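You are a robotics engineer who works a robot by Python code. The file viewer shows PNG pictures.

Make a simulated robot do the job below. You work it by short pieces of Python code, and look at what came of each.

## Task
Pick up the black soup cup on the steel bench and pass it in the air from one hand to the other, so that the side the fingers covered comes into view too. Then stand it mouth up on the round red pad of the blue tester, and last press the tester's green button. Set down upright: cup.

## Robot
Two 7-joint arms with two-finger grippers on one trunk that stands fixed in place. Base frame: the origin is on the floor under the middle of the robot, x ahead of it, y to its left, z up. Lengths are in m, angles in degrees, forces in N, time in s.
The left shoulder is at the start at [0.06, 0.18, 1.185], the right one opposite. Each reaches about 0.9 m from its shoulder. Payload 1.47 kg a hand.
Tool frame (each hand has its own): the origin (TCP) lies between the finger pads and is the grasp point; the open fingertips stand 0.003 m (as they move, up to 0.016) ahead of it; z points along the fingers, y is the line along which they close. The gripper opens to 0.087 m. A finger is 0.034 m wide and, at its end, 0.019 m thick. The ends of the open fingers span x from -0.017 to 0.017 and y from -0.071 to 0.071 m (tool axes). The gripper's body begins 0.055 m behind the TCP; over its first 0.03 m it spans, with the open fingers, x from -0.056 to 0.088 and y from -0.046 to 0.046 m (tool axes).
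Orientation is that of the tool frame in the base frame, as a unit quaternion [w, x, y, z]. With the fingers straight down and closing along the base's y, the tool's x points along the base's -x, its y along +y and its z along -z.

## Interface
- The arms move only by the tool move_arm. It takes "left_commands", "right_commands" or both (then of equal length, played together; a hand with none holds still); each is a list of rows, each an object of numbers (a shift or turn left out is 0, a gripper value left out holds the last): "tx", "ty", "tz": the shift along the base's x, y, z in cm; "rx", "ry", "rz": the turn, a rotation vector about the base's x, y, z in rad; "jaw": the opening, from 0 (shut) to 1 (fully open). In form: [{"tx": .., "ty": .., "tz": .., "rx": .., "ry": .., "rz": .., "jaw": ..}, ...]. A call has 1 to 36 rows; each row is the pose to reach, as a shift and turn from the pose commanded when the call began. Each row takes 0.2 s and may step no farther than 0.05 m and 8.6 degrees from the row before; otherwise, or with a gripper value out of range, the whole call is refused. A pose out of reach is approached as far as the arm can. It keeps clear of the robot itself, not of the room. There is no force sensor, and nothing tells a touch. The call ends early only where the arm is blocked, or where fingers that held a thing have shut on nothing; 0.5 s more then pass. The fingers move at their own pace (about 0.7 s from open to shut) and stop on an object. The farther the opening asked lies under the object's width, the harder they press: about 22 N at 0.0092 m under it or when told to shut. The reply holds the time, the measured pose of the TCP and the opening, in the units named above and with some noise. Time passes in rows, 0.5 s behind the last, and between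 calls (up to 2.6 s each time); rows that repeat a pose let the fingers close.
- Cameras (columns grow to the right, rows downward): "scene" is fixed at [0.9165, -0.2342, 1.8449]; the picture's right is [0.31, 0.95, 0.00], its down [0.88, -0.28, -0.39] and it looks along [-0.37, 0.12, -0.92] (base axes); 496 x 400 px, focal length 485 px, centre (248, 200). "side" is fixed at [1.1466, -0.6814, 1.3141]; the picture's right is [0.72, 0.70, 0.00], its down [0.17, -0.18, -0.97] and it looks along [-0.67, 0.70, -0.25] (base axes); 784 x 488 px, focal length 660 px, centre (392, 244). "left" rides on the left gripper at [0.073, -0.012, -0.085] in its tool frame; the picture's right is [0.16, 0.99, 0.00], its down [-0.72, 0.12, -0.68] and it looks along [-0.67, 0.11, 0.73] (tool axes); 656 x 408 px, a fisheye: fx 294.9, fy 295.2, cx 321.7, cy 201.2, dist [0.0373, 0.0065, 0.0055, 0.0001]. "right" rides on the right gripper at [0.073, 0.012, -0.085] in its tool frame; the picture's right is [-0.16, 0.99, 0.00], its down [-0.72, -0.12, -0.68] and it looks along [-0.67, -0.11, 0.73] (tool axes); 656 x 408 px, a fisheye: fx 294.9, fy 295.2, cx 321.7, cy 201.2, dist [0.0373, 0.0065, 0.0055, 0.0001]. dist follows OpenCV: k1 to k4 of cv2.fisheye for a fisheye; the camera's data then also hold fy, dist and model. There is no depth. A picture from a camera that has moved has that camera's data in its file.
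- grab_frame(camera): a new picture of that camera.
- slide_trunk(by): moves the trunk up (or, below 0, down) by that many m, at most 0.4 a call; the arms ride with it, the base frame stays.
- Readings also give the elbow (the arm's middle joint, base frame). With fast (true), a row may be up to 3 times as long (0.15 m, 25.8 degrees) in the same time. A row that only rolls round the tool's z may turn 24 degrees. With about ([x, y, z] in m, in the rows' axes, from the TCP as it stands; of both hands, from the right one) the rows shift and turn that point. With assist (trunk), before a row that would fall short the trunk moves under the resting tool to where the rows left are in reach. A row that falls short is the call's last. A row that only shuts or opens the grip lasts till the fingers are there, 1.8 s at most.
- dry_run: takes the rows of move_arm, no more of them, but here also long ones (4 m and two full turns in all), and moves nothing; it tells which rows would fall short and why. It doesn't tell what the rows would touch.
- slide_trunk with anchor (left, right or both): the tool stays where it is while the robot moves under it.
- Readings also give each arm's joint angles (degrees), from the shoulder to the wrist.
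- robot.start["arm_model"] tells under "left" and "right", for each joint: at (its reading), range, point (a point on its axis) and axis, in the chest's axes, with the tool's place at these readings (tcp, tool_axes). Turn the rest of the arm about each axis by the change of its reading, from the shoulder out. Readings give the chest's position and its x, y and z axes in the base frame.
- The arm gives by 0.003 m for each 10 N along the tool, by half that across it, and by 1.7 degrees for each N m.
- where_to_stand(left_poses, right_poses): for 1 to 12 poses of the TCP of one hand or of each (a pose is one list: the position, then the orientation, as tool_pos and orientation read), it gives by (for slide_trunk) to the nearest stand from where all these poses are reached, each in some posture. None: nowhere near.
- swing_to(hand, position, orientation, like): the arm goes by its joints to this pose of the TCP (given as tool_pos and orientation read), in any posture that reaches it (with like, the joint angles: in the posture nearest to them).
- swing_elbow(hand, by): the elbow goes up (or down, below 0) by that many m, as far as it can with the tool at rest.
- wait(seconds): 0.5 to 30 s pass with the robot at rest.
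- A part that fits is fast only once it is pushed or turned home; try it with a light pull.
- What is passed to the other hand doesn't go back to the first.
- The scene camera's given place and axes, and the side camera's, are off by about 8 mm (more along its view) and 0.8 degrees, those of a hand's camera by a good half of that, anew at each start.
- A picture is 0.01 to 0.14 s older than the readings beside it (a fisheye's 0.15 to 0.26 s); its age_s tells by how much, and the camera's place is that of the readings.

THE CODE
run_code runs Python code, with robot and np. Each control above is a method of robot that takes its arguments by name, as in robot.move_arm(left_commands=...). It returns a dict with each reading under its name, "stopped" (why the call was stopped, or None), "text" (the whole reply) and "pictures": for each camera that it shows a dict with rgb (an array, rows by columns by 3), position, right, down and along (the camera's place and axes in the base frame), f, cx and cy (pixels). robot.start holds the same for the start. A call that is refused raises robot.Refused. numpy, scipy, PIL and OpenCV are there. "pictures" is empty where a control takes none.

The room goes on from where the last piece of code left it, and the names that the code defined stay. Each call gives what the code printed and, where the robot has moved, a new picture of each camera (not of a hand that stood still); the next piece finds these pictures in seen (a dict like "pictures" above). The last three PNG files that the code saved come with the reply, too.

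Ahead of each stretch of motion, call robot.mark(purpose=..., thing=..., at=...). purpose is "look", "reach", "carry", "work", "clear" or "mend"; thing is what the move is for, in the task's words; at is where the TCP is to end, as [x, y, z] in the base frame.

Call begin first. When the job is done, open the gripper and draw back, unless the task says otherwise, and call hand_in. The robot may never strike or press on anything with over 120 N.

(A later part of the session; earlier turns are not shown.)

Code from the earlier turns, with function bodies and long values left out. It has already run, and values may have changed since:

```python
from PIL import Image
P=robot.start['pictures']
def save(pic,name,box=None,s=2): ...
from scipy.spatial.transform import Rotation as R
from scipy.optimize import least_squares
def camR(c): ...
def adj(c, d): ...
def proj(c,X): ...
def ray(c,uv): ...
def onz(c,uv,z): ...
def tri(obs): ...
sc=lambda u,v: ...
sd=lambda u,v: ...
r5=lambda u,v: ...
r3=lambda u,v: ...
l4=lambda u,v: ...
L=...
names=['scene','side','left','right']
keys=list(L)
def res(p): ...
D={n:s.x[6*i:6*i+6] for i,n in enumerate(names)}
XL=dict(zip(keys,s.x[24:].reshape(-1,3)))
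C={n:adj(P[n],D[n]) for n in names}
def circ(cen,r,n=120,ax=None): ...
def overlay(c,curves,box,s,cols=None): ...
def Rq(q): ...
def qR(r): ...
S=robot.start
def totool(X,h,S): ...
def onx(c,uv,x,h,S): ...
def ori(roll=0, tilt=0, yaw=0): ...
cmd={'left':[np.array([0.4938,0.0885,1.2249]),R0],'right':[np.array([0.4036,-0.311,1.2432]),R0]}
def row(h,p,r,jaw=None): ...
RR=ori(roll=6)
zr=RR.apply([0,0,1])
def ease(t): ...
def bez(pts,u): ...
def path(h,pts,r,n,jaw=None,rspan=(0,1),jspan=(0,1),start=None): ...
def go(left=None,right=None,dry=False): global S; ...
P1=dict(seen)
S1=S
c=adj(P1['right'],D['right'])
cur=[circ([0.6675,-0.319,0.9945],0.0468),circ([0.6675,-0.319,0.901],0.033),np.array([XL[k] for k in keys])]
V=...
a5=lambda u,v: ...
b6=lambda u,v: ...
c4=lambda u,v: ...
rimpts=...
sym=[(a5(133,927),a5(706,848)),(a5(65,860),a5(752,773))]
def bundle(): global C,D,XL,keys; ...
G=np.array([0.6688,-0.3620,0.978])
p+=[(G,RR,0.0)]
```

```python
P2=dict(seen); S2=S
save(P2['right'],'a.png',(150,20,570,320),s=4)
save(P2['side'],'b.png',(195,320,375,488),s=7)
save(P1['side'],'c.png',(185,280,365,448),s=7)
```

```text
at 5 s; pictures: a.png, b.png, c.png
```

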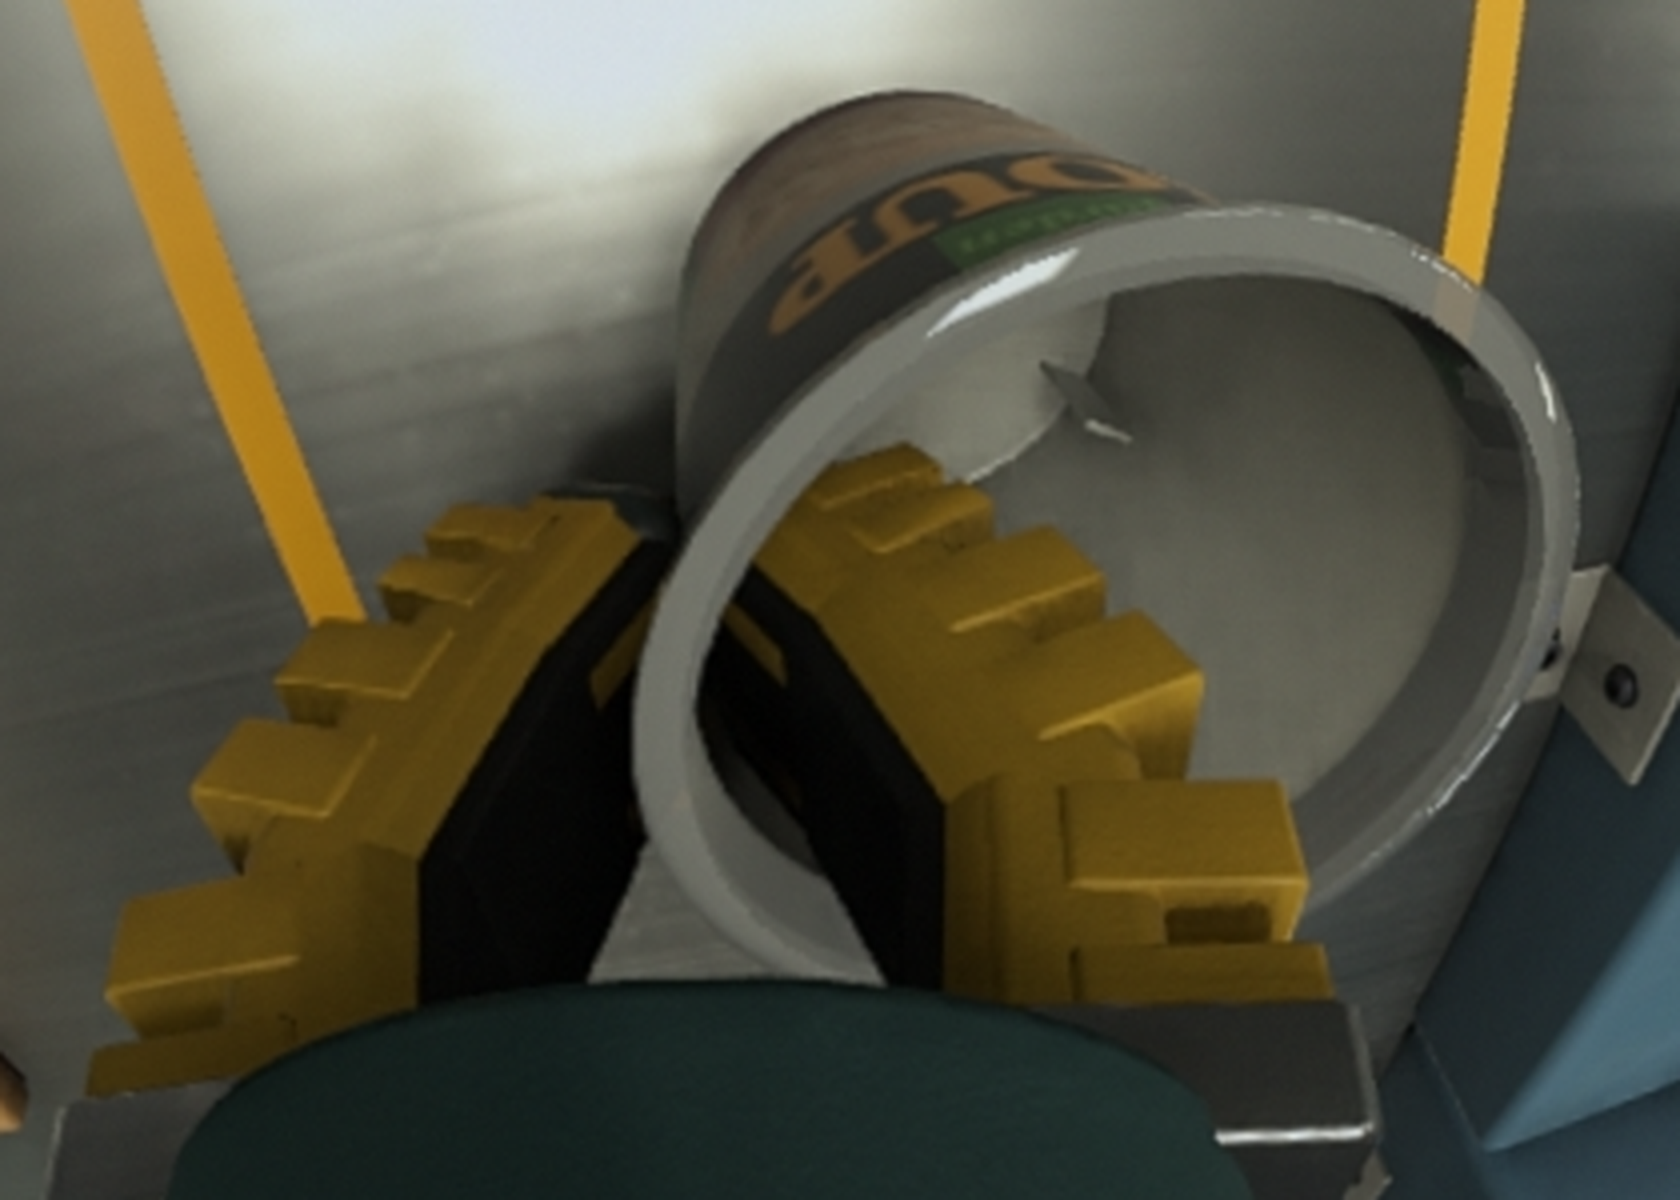

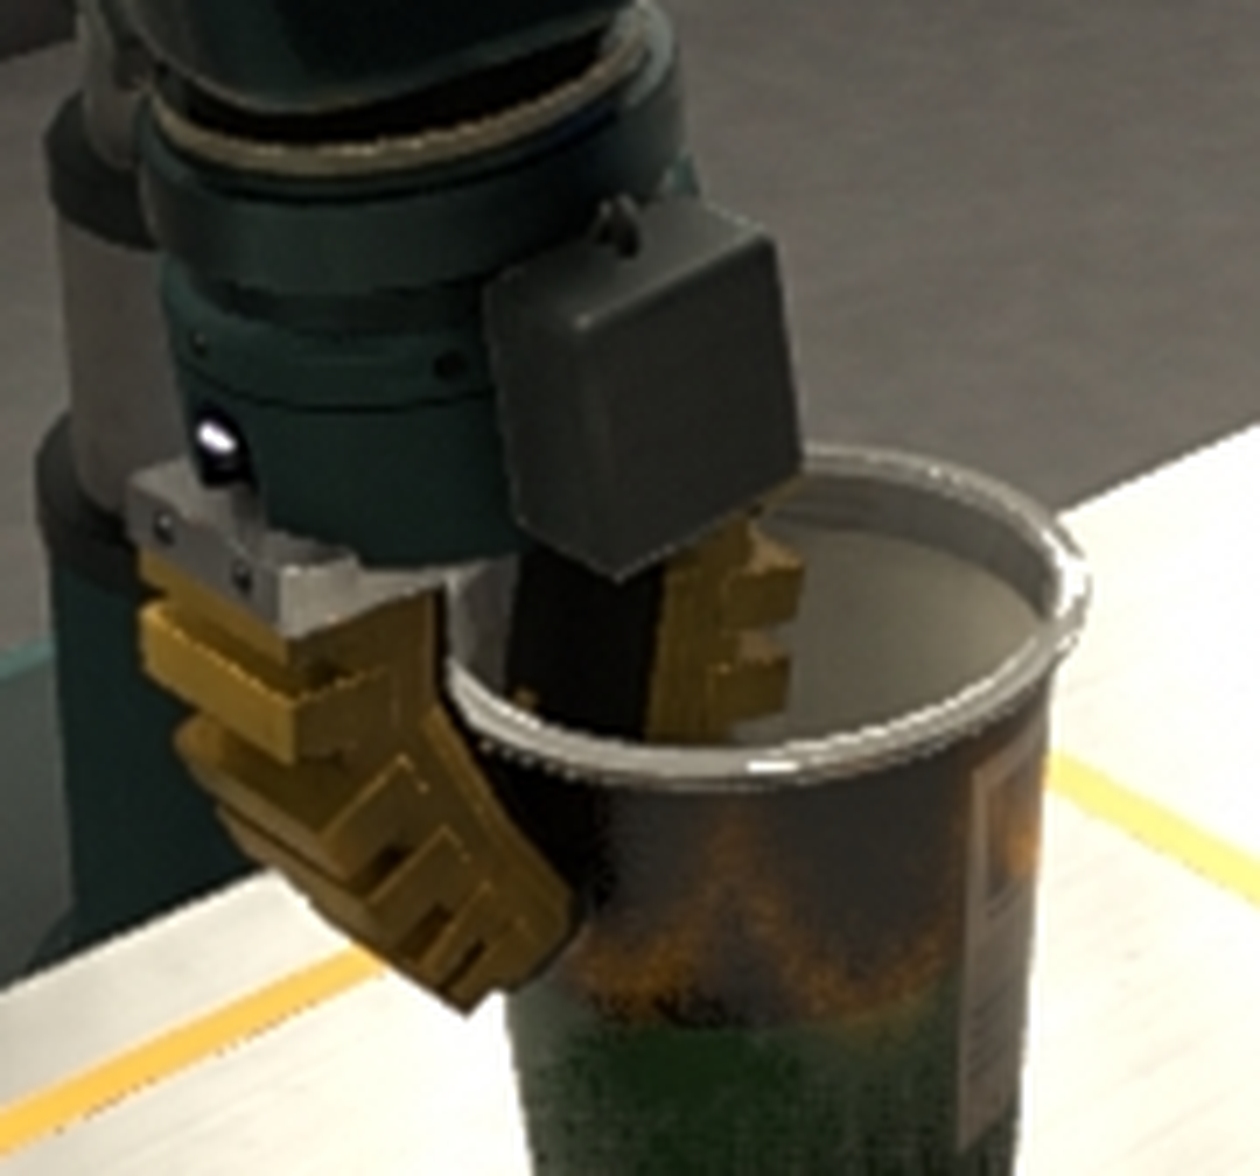

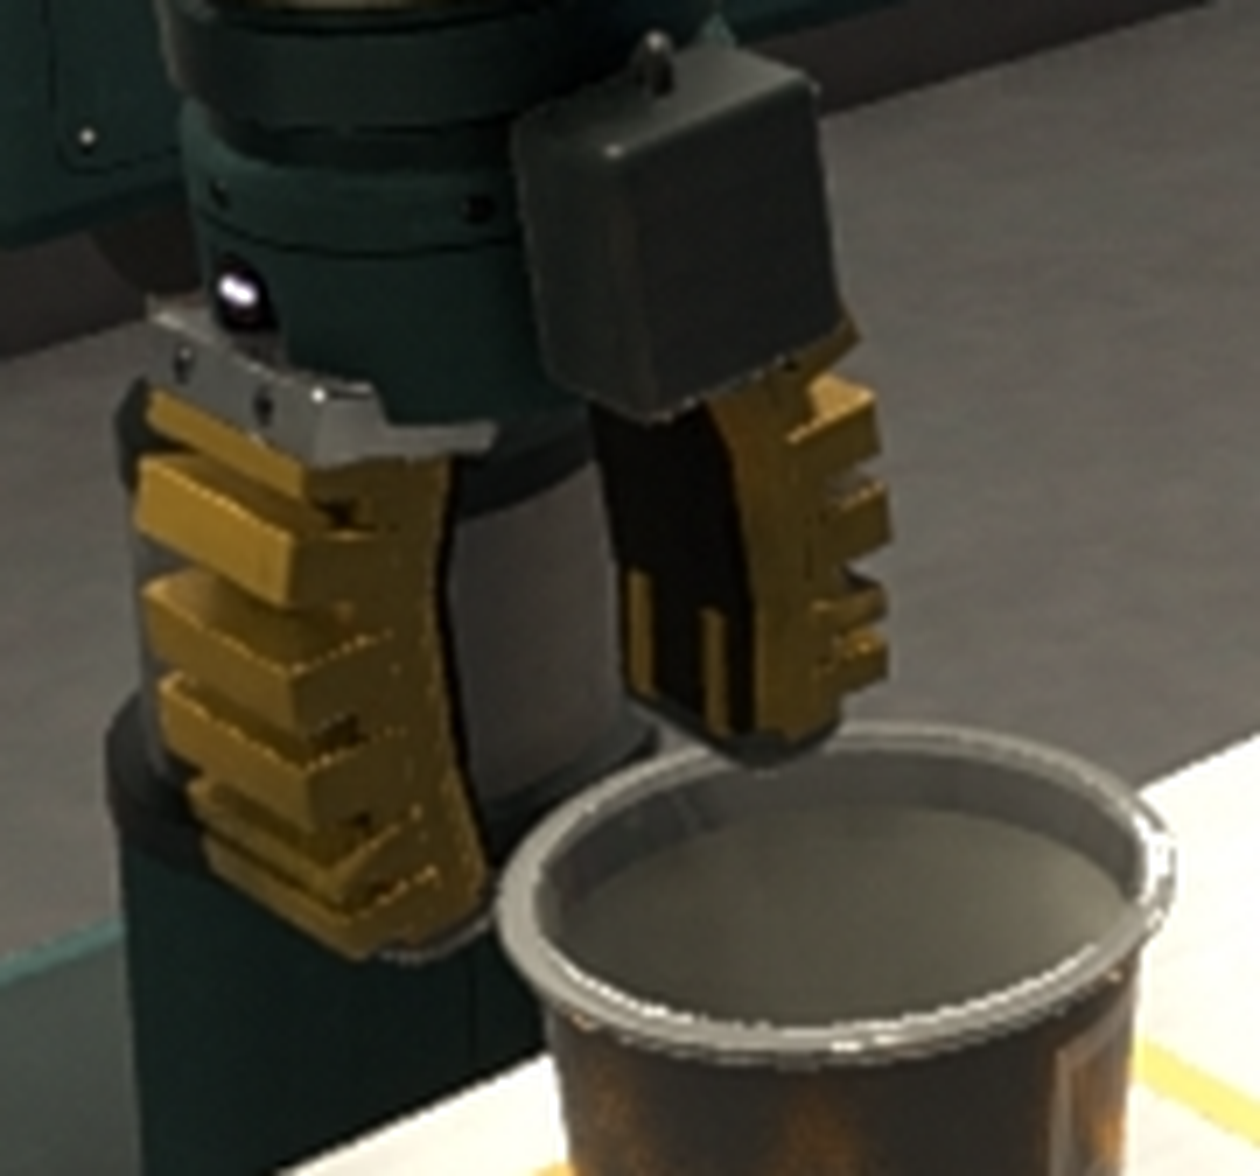

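```python
def toolcam(pic,h,S):
    c=adj(pic,D[h]); Rt=Rq(S[h+'_orientation']).inv(); c2=dict(c)
    c2['position']=totool(c['position'],h,S)
    for k in('right','down','along'): c2[k]=Rt.apply(c[k])
    return c2
tc=toolcam(P2['right'],'right',S2); print(tc['position'])
def symtri(c,uvL,uvR):
    f=lambda q:np.r_[proj(c,q*[1,-1,1])[0]-uvL,proj(c,q)[0]-uvR]
    s=least_squares(f,[.017,.03,-.02],x_scale=.01); return s.x.round(4),np.abs(s.fun).max().round(1)
a4=lambda u,v:np.array((150+u/4,20+v/4))
for nm,l,r in [('rib0',(92,1052),(1323,945)),('rib1b',(107,995),(1307,882)),('rib1a',(128,905),(1283,782)),('rib2b',(192,792),(1203,672)),('rib2a',(243,720),(1142,613)),('rib3b',(278,682),(1104,577)),('rib3a',(322,622),(1058,527)),('rib5b',(425,538),(940,468)),('rib5a',(462,505),(908,443)),('knee',(420,858),(945,803)),('kink',(545,655),(815,615)),('stripe',(598,708),(787,686))]:
    print(nm,symtri(tc,a4(*l),a4(*r)))
def onxt(c,uv,x):
    d=ray(c,uv); return (c['position']+d*(x-c['position'][0])/d[0]).round(4)
print('tip',[onxt(tc,a4(*p),x) for p,x in [((640,540),.013),((672,540),.010),((680,510),.008),((610,500),.014),((545,497),.014),((600,483),.010)]])
print('w38')
for p in [(1240,1075),(1187,957),(1140,862),(1112,810),(1075,733),(972,635),(945,598),(810,1040),(752,773),(685,650)]: print(p,onxt(tc,a5(*p)[1],.017))
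print('open')
c4_=lambda u,v:np.array((120+u/4,120+v/4))
for nm,l,r in [('rib1b',(140,728),(1572,512)),('rib1a',(114,640),(1540,480)),('rib2b',(122,610),(1567,492)),('rib3a',(73,440),(1615,260)),('rib5a',(67,345),(1625,148))]:
    print(nm,symtri(tc,c4_(*l),c4_(*r)))
```

```text
[ 0.07577909  0.01141062 -0.08776167]
rib0 (array([ 0.0155,  0.0414, -0.0479]), np.float64(0.2))
rib1b (array([ 0.0149,  0.0424, -0.0425]), np.float64(0.2))
rib1a (array([ 0.0145,  0.0441, -0.0332]), np.float64(0.1))
rib2b (array([ 0.0149,  0.0417, -0.0212]), np.float64(0.2))
rib2a (array([ 0.0151,  0.039 , -0.0131]), np.float64(0.5))
rib3b (array([ 0.0146,  0.0374, -0.0073]), np.float64(0.0))
rib3a (array([0.0137, 0.0357, 0.0025]), np.float64(0.2))
rib5b (array([0.015 , 0.0263, 0.013 ]), np.float64(0.1))
rib5a (array([0.0129, 0.0244, 0.0222]), np.float64(0.0))
knee (array([ 0.0129,  0.0198, -0.0295]), np.float64(0.2))
kink (array([ 0.0129,  0.0121, -0.006 ]), np.float64(0.7))
stripe (array([ 0.0054,  0.0088, -0.0059]), np.float64(0.1))
tip [array([ 0.013 , -0.004 ,  0.0098]), array([ 0.01  , -0.0013,  0.0137]), array([ 0.008 , -0.0009,  0.0225]), array([ 0.014 , -0.0072,  0.0166]), array([ 0.014 , -0.0144,  0.0193]), array([ 0.01  , -0.0098,  0.0275])]
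w38
(1240, 1075) [ 0.017   0.0463 -0.0396]
(1187, 957) [ 0.017   0.0468 -0.0304]
(1140, 862) [ 0.017   0.047  -0.0218]
(1112, 810) [ 0.017   0.0471 -0.0165]
(1075, 733) [ 0.017   0.0476 -0.0078]
(972, 635) [0.017  0.0444 0.0059]
(945, 598) [0.017  0.0439 0.0117]
(810, 1040) [ 0.017   0.0236 -0.033 ]
(752, 773) [ 0.017   0.0246 -0.0084]
(685, 650) [0.017  0.0225 0.0081]
open
rib1b (array([ 0.0056,  0.0566, -0.0442]), np.float64(11.8))
rib1a (array([ 0.0208,  0.0463, -0.049 ]), np.float64(3.8))
rib2b (array([ 0.0143,  0.0524, -0.044 ]), np.float64(2.5))
rib3a (array([ 0.0171,  0.065 , -0.0262]), np.float64(0.3))
rib5a (array([ 0.016 ,  0.0752, -0.0109]), np.float64(0.4))
at 5 s; pictures: none, as the robot has not moved
```

```python
H=np.array([0.63,-0.22,1.10])
gR=np.array([0,-0.0395,-0.016])
RL=ori(roll=-23); zl=RL.apply([0,0,1])
gL=np.array([0,0.0385,-0.024])-zl*0.012
print(gL)
padtop=np.array([0.8385,-0.0221,0.960+0.096])
for yaw in (60,75):
    Y=R.from_euler('z',yaw,degrees=True); RP=Y*RL
    rr=[(G+[0,0,.05],RR,None),(H+gR,RR,None),(H+gR,RR,None),(H+gR,RR,None),(H+gR,RR,.25),(H+gR-zr*.06,RR,None)]+[(H+gR+[0,-.06,.08],RR,None)]*3
    ll=[(*cmd['left'],None),(H+gL-zl*.07,RL,.3),(H+gL,RL,None),(H+gL,RL,0.),(H+gL,RL,None),(H+gL,RL,None),(H+gL,RL,None),(padtop+Y.apply(gL)+[0,0,.03],RP,None),(padtop+Y.apply(gL),RP,None)]
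    go(ll,rr,dry=True)
    w=padtop+Y.apply(gL)-RP.apply([0,0,.1924]); print(np.linalg.norm(w-[0.0604,0.179,1.184]))
```

```text
[ 0.          0.04318877 -0.01295394]
every row is in reach
0.6912833538985852
every row is in reach
0.6862600003418234
at 5 s; pictures: scene, side
```

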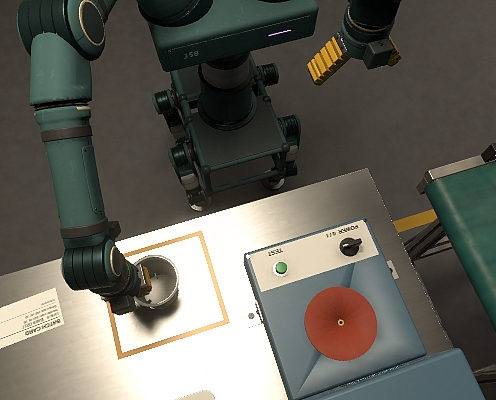

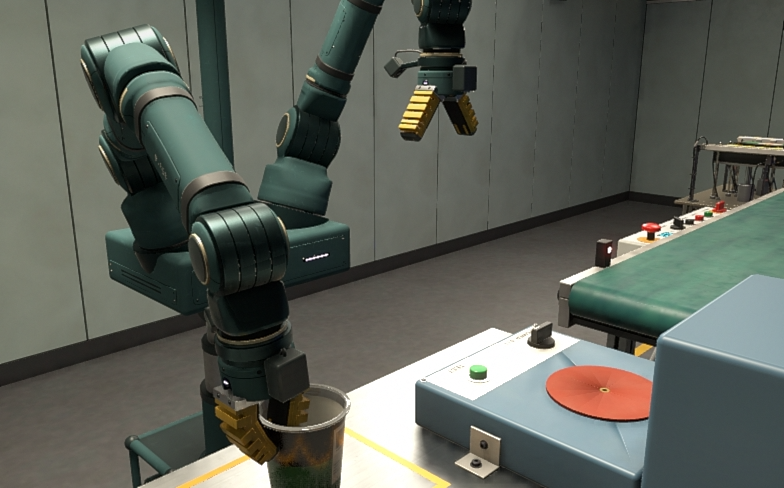

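```python
robot.mark(purpose='carry',thing='black soup cup',at=[float(x) for x in H+gR])
rr=path('right',[G+[0,0,.10],H+gR],RR,12)
preL=H+gL-zl*.065
ll=path('left',[preL-zl*.08,preL],RL,12,jaw=0.30,jspan=(0.1,0.7))
go(ll,rr)
P3=None
```

```text
None
t: 8.1
left_tool_pos: [0.6301, -0.1516, 1.1475]
left_orientation: [0.001, 0.001, 0.98, -0.197]
left_grip_width: 0.0278
left_joint angles: [-22.8, 57.0, 8.4, 61.4, -5.3, 60.7, 29.7]
left_elbow: [0.3568, 0.1152, 1.3836]
right_tool_pos: [0.63, -0.2589, 1.0834]
right_orientation: [0.001, -0.001, 0.999, 0.054]
right_grip_width: 0.0001
right_joint angles: [3.8, 40.2, -4.0, 79.8, -13.1, 59.0, -0.3]
right_elbow: [0.321, -0.2857, 1.4147]
left joints allow a turn about the tool's z of: [220.0, -160.0]
right joints allow a turn about the tool's z of: [220.0, -190.0]
trunk travel left (down, up): [-0.184, 0.046]
chest position: [0.0306, -0.0007, 1.1837]
chest axes: [[1.0, 0.0, -0.0002], [0.0, 1.0, 0.0001], [0.0002, -0.0001, 1.0]]
at 8 s; pictures: scene, right, left, side
```

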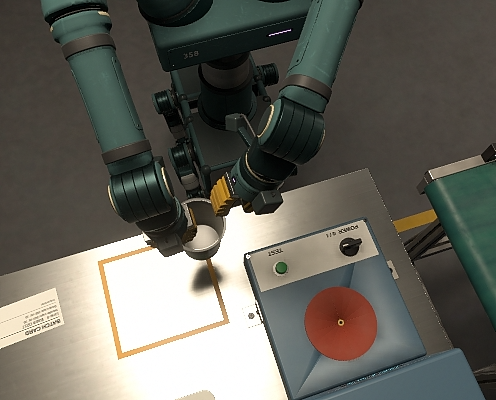

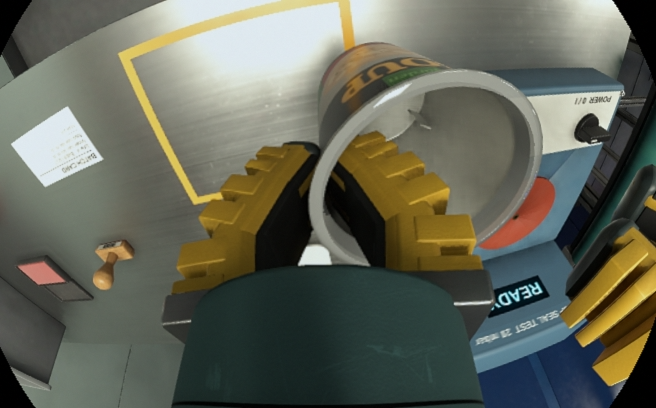

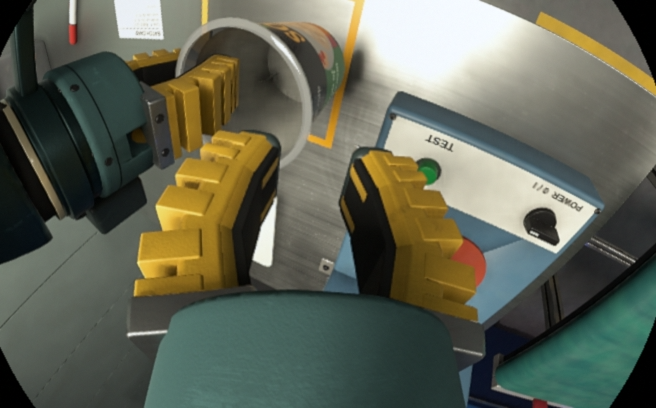

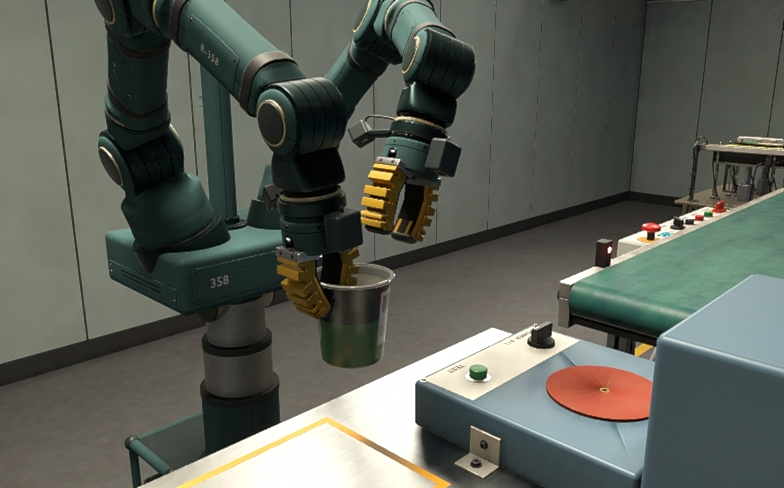

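```python
P3=dict(seen); S3=S
def cupcur(top,ax=np.eye(3)):
    top=np.array(top); return [circ(top-ax[:,2]*.002,0.047,ax=ax),circ(top-ax[:,2]*.097,0.033,ax=ax)]
cur=cupcur(H)+[np.array([XL[k] for k in keys])]
Image.fromarray(overlay(adj(P3['left'],D['left']),cur,(100,0,620,300),3)).save('a.png')
Image.fromarray(overlay(adj(P3['right'],D['right']),cur,(50,0,656,280),3)).save('b.png')
Image.fromarray(overlay(adj(P3['side'],D['side']),cur,(260,130,470,380),6)).save('c.png')
```

```text
at 8 s; pictures: a.png, b.png, c.png
```

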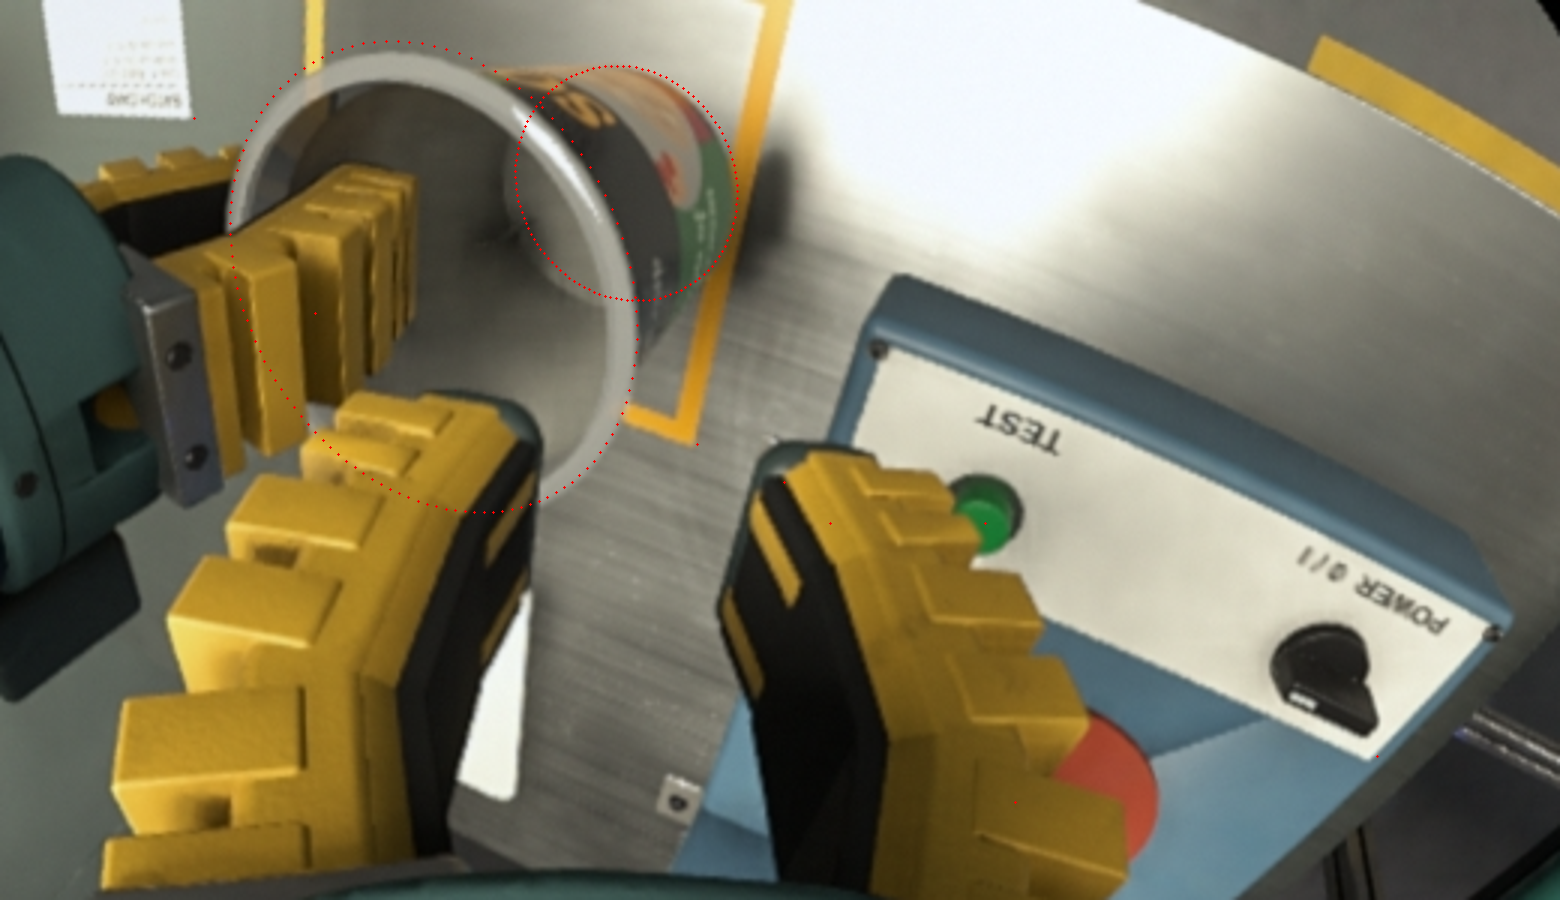

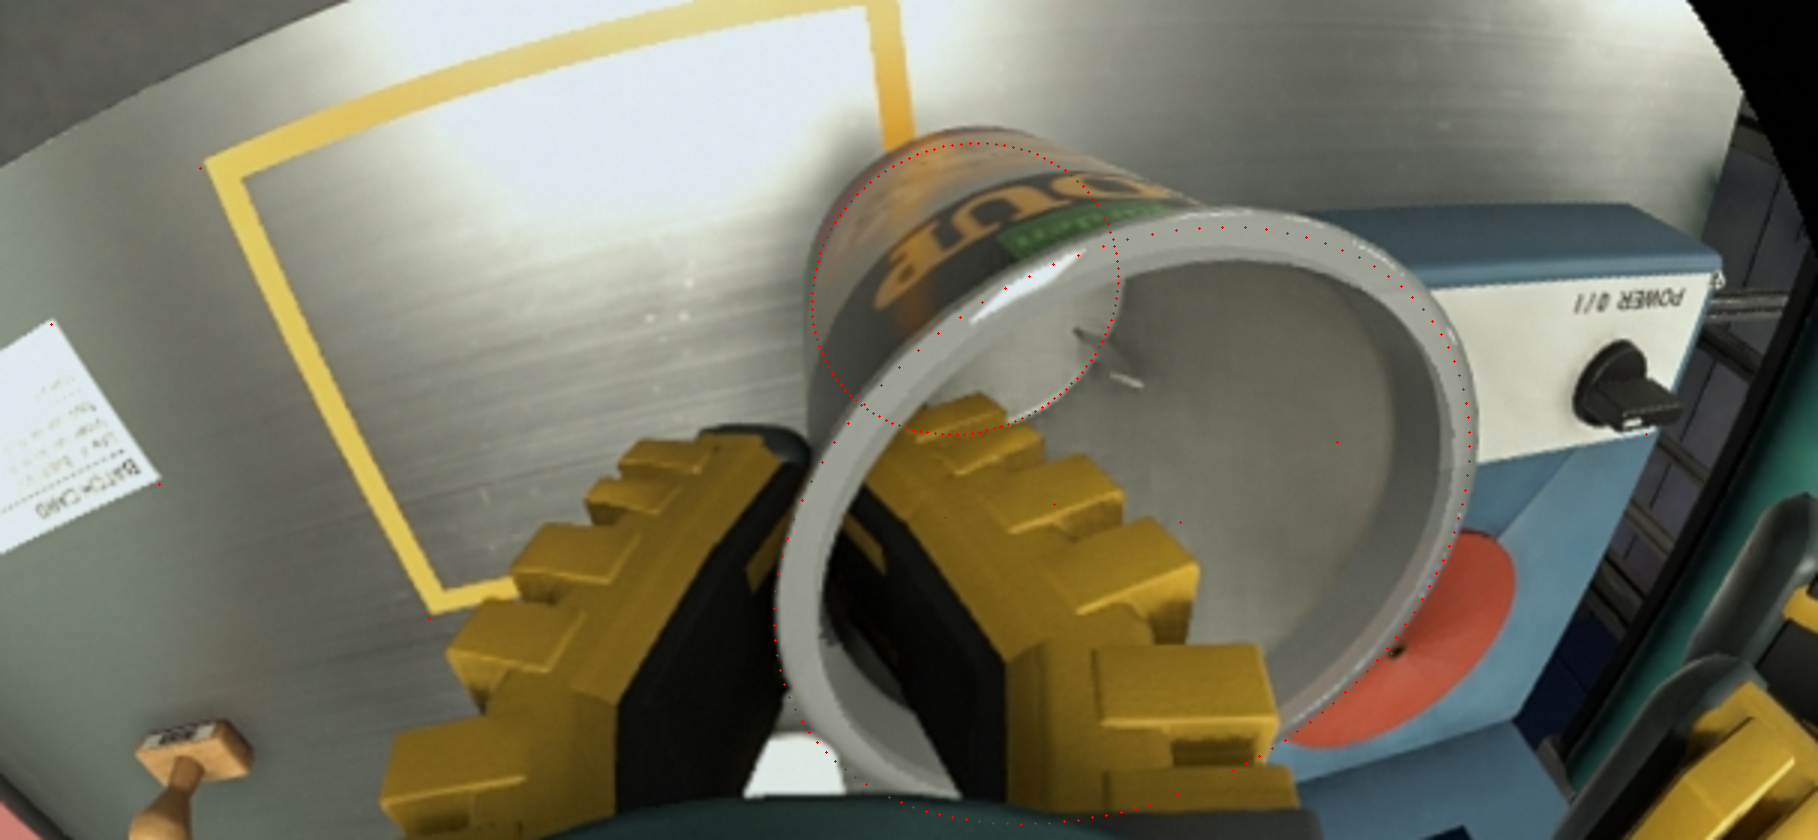

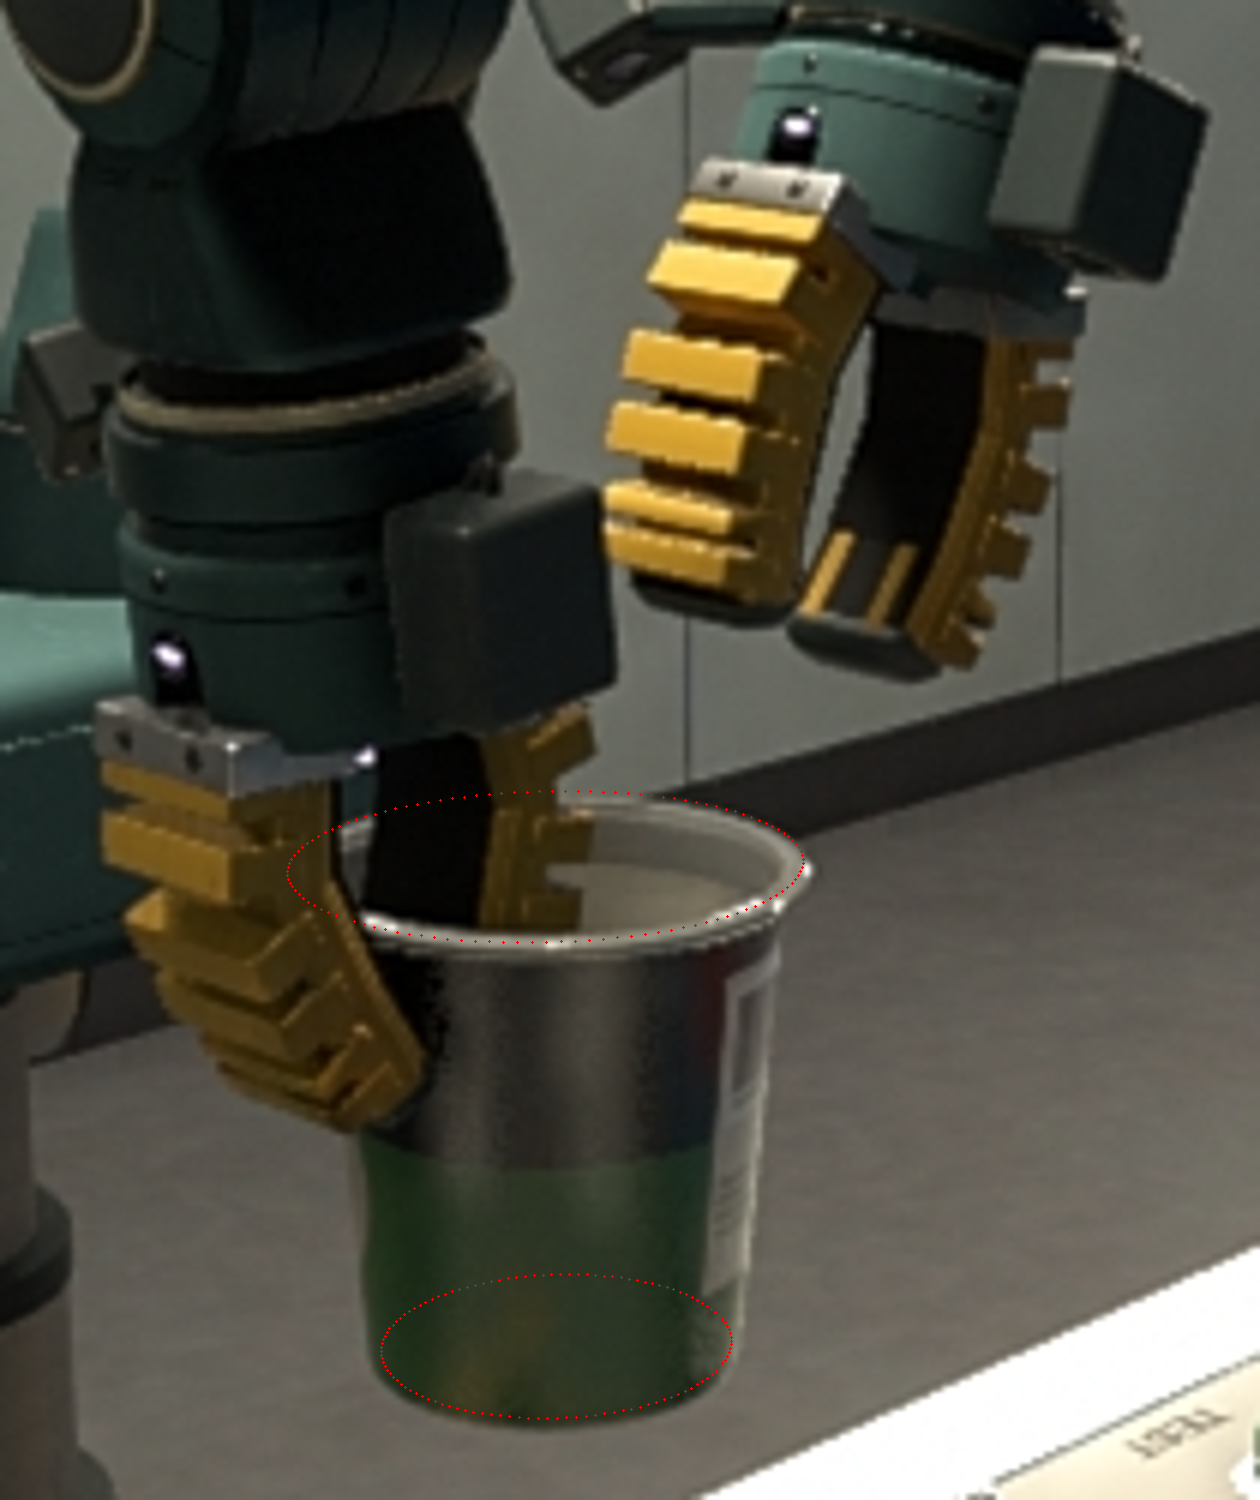

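```python
V.update({'r2':(P2['right'],'right'),'r3':(P3['right'],'right'),'l3':(P3['left'],'left')})
la=lambda u,v:('l3',(100+u/3,v/3)); rb=lambda u,v:('r3',(50+u/3,v/3)); s6=lambda u,v:('side',(260+u/6,130+v/6)); r2=lambda u,v:('r2',tuple(a4(u,v)))
L['sqC'].append(la(695,445)); L['card2']+= [la(193,118),rb(162,479)]; L['panelFL'].append(la(1372,759)); L['button'].append(la(982,526))
L['sqA'].append(rb(203,162)); L['sqD'].append(rb(432,616)); L['card1'].append(rb(53,318)); L['pad'].append(rb(1397,651)); L['screwR'].append(r2(1555,652))
L['scrP']=[la(880,349),b6(790,258),sd(582,299)]
L['scrV']=[r2(1620,686),b6(408,704),sd(763,492)]
sym=[(a5(133,927),a5(706,848),'right',S1),(a5(65,860),a5(752,773),'right',S1),(r2(107,995),r2(1307,882),'right',S2),(r2(598,708),r2(787,686),'right',S2),(r2(425,538),r2(940,468),'right',S2),
     (la(488,567),la(795,605),'left',S3),(la(398,685),la(888,741),'left',S3),(la(168,617),la(1088,720),'left',S3),(la(227,525),la(1042,625),'left',S3)]
# features fixed on the gripper: LED (x=0), two screws
TF={'led':[(('side',(80+340/7,485/7)),'right',robot.start),(('side',(370+388/7,580/7)),'left',robot.start),(('side',(185+238/7,280+292/7)),'right',S1),(('side',(195+216/7,320+437/7)),'right',S2),(s6(171,655),'right',S3),(s6(798,125),'left',S3),(sc(1023,118),'left',robot.start)],
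    'scr':[(('side',(80+522/7,407/7)),'right',robot.start),(('side',(370+553/7,522/7)),'left',robot.start),(('side',(185+478/7,280+208/7)),'right',S1),(('side',(195+449/7,320+364/7)),'right',S2),(s6(355,583),'right',S3),(s6(988,104),'left',S3),(la(25,484),'right',S3)]}
rim3=[la(*p) for p in [(227,215),(250,125),(310,70),(390,51),(470,64),(560,130),(615,220),(638,340),(620,430),(570,490)]]+[rb(*p) for p in [(777,600),(800,480),(870,378),(1000,270),(1220,206),(1380,250),(1460,340),(1477,440),(1440,590),(1330,708),(820,740)]]+[s6(812,872)]
def bundle2():
    global D,XL,C,keys,E
    keys=list(L); nk=len(keys)
    def w(q,h,S): return Rq(S[h+'_orientation']).apply(q)+S[h+'_tool_pos']
    def res(p):
        Cv={n:adj(c,p[6*names.index(k):6*names.index(k)+6]) for n,(c,k) in V.items()}
        X=p[24:24+3*nk].reshape(-1,3); e=p[24+3*nk:]; r=[]
        for j,k in enumerate(keys):
            for c,uv in L[k]: r+=list((proj(Cv[c],X[j])[0]-uv)/(0.5 if c in('scene','side') else 0.8))
        for i,n in enumerate(names):
            s=1 if i<2 else .55
            r+=list(p[6*i:6*i+3]/(np.array([.005,.005,.008])*s))+list(p[6*i+3:6*i+6]/(np.radians(.5)*s))
        zs=[X[keys.index(k)][2] for k in ['sqA','sqB','sqC','sqD','corner','card1','card2']]
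        r+=list((np.array(zs)-np.mean(zs))/.0005)
        for c,uv in rimpts: r.append((np.linalg.norm(onz(Cv[c],uv,e[2])[:2]-e[:2])-e[3])/.0007)
        r+=list((proj(Cv['side'],e[:3])[0]-np.array(sd(224,377.5)[1]))/1.0)
        for c,uv in rim3: r.append((np.linalg.norm(onz(Cv[c],uv,e[6])[:2]-e[4:6])-e[3])/.001)
        for i,k in enumerate(TF):
            for (c,uv),h,S_ in TF[k]: r+=list((proj(Cv[c],w(e[7+3*i:10+3*i],h,S_))[0]-uv)/(0.6 if c in('scene','side') else 2))
        r.append(e[7]/.0005)
        for i,((c,uv),(c2,uv2),h,S_) in enumerate(sym):
            q=e[13+3*i:16+3*i]
            r+=list((proj(Cv[c],w(q*[1,-1,1],h,S_))[0]-uv)/1.5)+list((proj(Cv[c],w(q,h,S_))[0]-uv2)/1.5)
        return np.array(r)
    p0=np.r_[np.concatenate([D[n] for n in names]),np.concatenate([tri([(V[c][0],uv) for c,uv in L[k]]) for k in keys]),[0.6675,-0.321,0.994,0.046],H,[0,-.03,-.07],[-.02,-.02,-.08],[.012,.02,0]*len(sym)]
    s=least_squares(res,p0,x_scale=0.01,loss='soft_l1',max_nfev=30); print(s.cost,len(s.fun))
    D={n:s.x[6*i:6*i+6] for i,n in enumerate(names)}
    for n in names: print(n,D[n][:3].round(4),np.degrees(D[n][3:]).round(2))
    XL=dict(zip(keys,s.x[24:24+3*nk].reshape(-1,3)))
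    for k in keys: print(k,XL[k].round(4))
    E=s.x[24+3*nk:]; print(E[:4].round(4)); print(E[4:].reshape(-1,3).round(4))
    C={n:adj(P[n],D[n]) for n in names}
np.set_printoptions(suppress=True)
bundle2()
for Px,Sx in((P,robot.start),(P1,S1),(P2,S2),(P3,S3)):
    print(totool(Px['right']['position'],'right',Sx).round(4))
```

```text
48.42074529548607 254
scene [ 0.0042 -0.0028 -0.0114] [ 0.12  0.37 -0.28]
side [-0.0026  0.0003 -0.0027] [-0.11 -0.22 -0.09]
left [0.0006 0.0009 0.0002] [-0.2   0.65 -0.18]
right [-0.0009  0.0055 -0.0061] [ 0.52 -0.3  -0.15]
sqA [ 0.5697 -0.4308  0.8993]
sqB [ 0.5701 -0.2112  0.8993]
sqC [ 0.7698 -0.2111  0.8994]
sqD [ 0.7692 -0.4297  0.8993]
corner [0.541  0.1777 0.8993]
screwR [ 0.7689 -0.168   0.9058]
pad [ 0.8385 -0.0213  0.9627]
button [ 0.7117 -0.0913  0.9712]
card1 [ 0.5978 -0.5207  0.8992]
card2 [ 0.6738 -0.5145  0.8993]
panelFL [0.7427 0.0982 0.96  ]
panelFR [ 0.7428 -0.1405  0.9599]
scrP [ 0.6703 -0.1429  0.9606]
scrV [ 0.7695 -0.1548  0.9219]
[ 0.6705 -0.3209  0.9957  0.0476]
[[ 0.6302 -0.2199  1.1026]
 [ 0.     -0.0351 -0.0752]
 [-0.0276 -0.0168 -0.087 ]
 [ 0.0066  0.0211 -0.0111]
 [ 0.0127  0.0245 -0.0107]
 [ 0.0109  0.0446 -0.045 ]
 [ 0.0016  0.0091 -0.0075]
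 [ 0.012   0.027   0.0113]
 [ 0.0025  0.0186 -0.0059]
 [ 0.0091  0.0237 -0.0313]
 [ 0.0096  0.0486 -0.0269]
 [ 0.0093  0.0479 -0.0117]]
[ 0.0716  0.0119 -0.0855]
[ 0.0729  0.0115 -0.0844]
[ 0.0739  0.0126 -0.084 ]
[ 0.0741  0.0115 -0.0842]
at 8 s; pictures: none, as the robot has not moved
```

```python
GL=H+gL
robot.mark(purpose='reach',thing='black soup cup',at=[float(x) for x in GL])
go(left=path('left',[GL],RL,6)+[(GL,RL,0.0)])
```

```text
None
t: 10.2
left_tool_pos: [0.6297, -0.1783, 1.0853]
left_orientation: [0.0, 0.0, 0.98, -0.198]
left_grip_width: 0.0
left_joint angles: [-23.3, 62.9, 7.8, 61.3, -5.4, 54.8, 29.8]
left_elbow: [0.3731, 0.0925, 1.3577]
right_tool_pos: [0.6297, -0.259, 1.0836]
right_orientation: [0.001, -0.001, 0.999, 0.054]
right_grip_width: 0.0001
right_joint angles: [3.9, 40.2, -4.0, 79.8, -13.1, 59.0, -0.3]
right_elbow: [0.321, -0.2857, 1.4147]
left joints allow a turn about the tool's z of: [220.0, -170.0]
trunk travel left (down, up): [-0.184, 0.046]
chest position: [0.0304, -0.0006, 1.1837]
chest axes: [[1.0, 0.0, 0.0], [0.0, 1.0, 0.0], [0.0, 0.0, 1.0]]
at 10 s; pictures: scene, left, side
```

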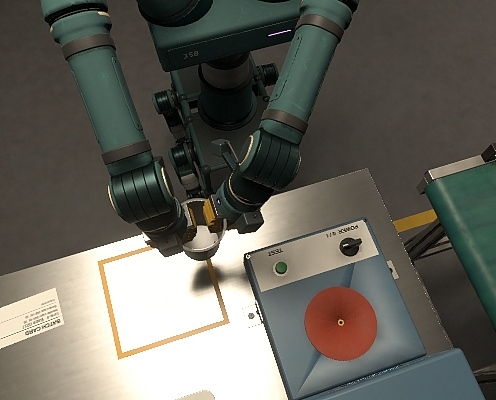

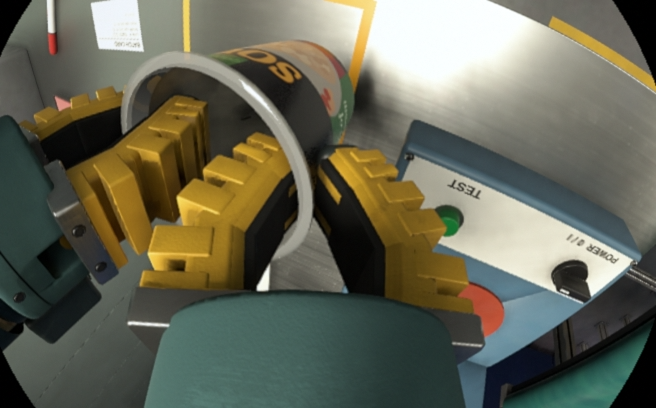

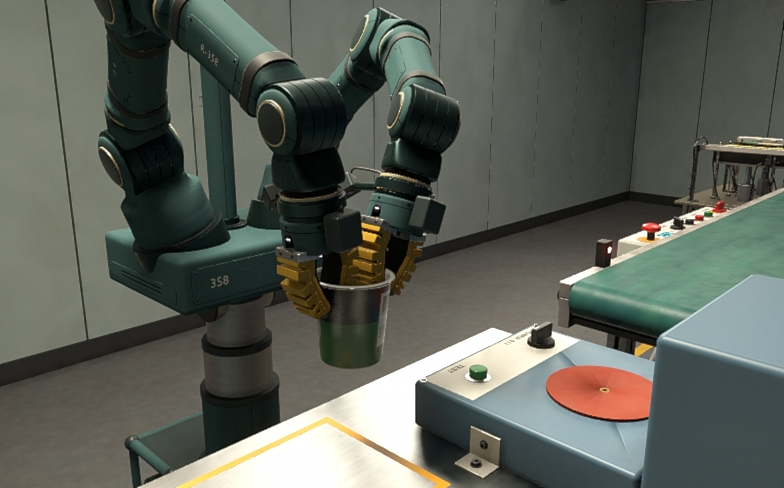

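```python
P4=dict(seen); S4=S
g=robot.grab_frame(camera='right'); P4['right']=g['pictures']['right']
save(P4['left'],'a.png',(80,20,500,320),s=3)
save(P4['right'],'b.png',(236,20,656,320),s=3)
save(P4['scene'],'c.png',(140,160,280,280),s=8)
```

```text
at 10 s; pictures: a.png, b.png, c.png
```

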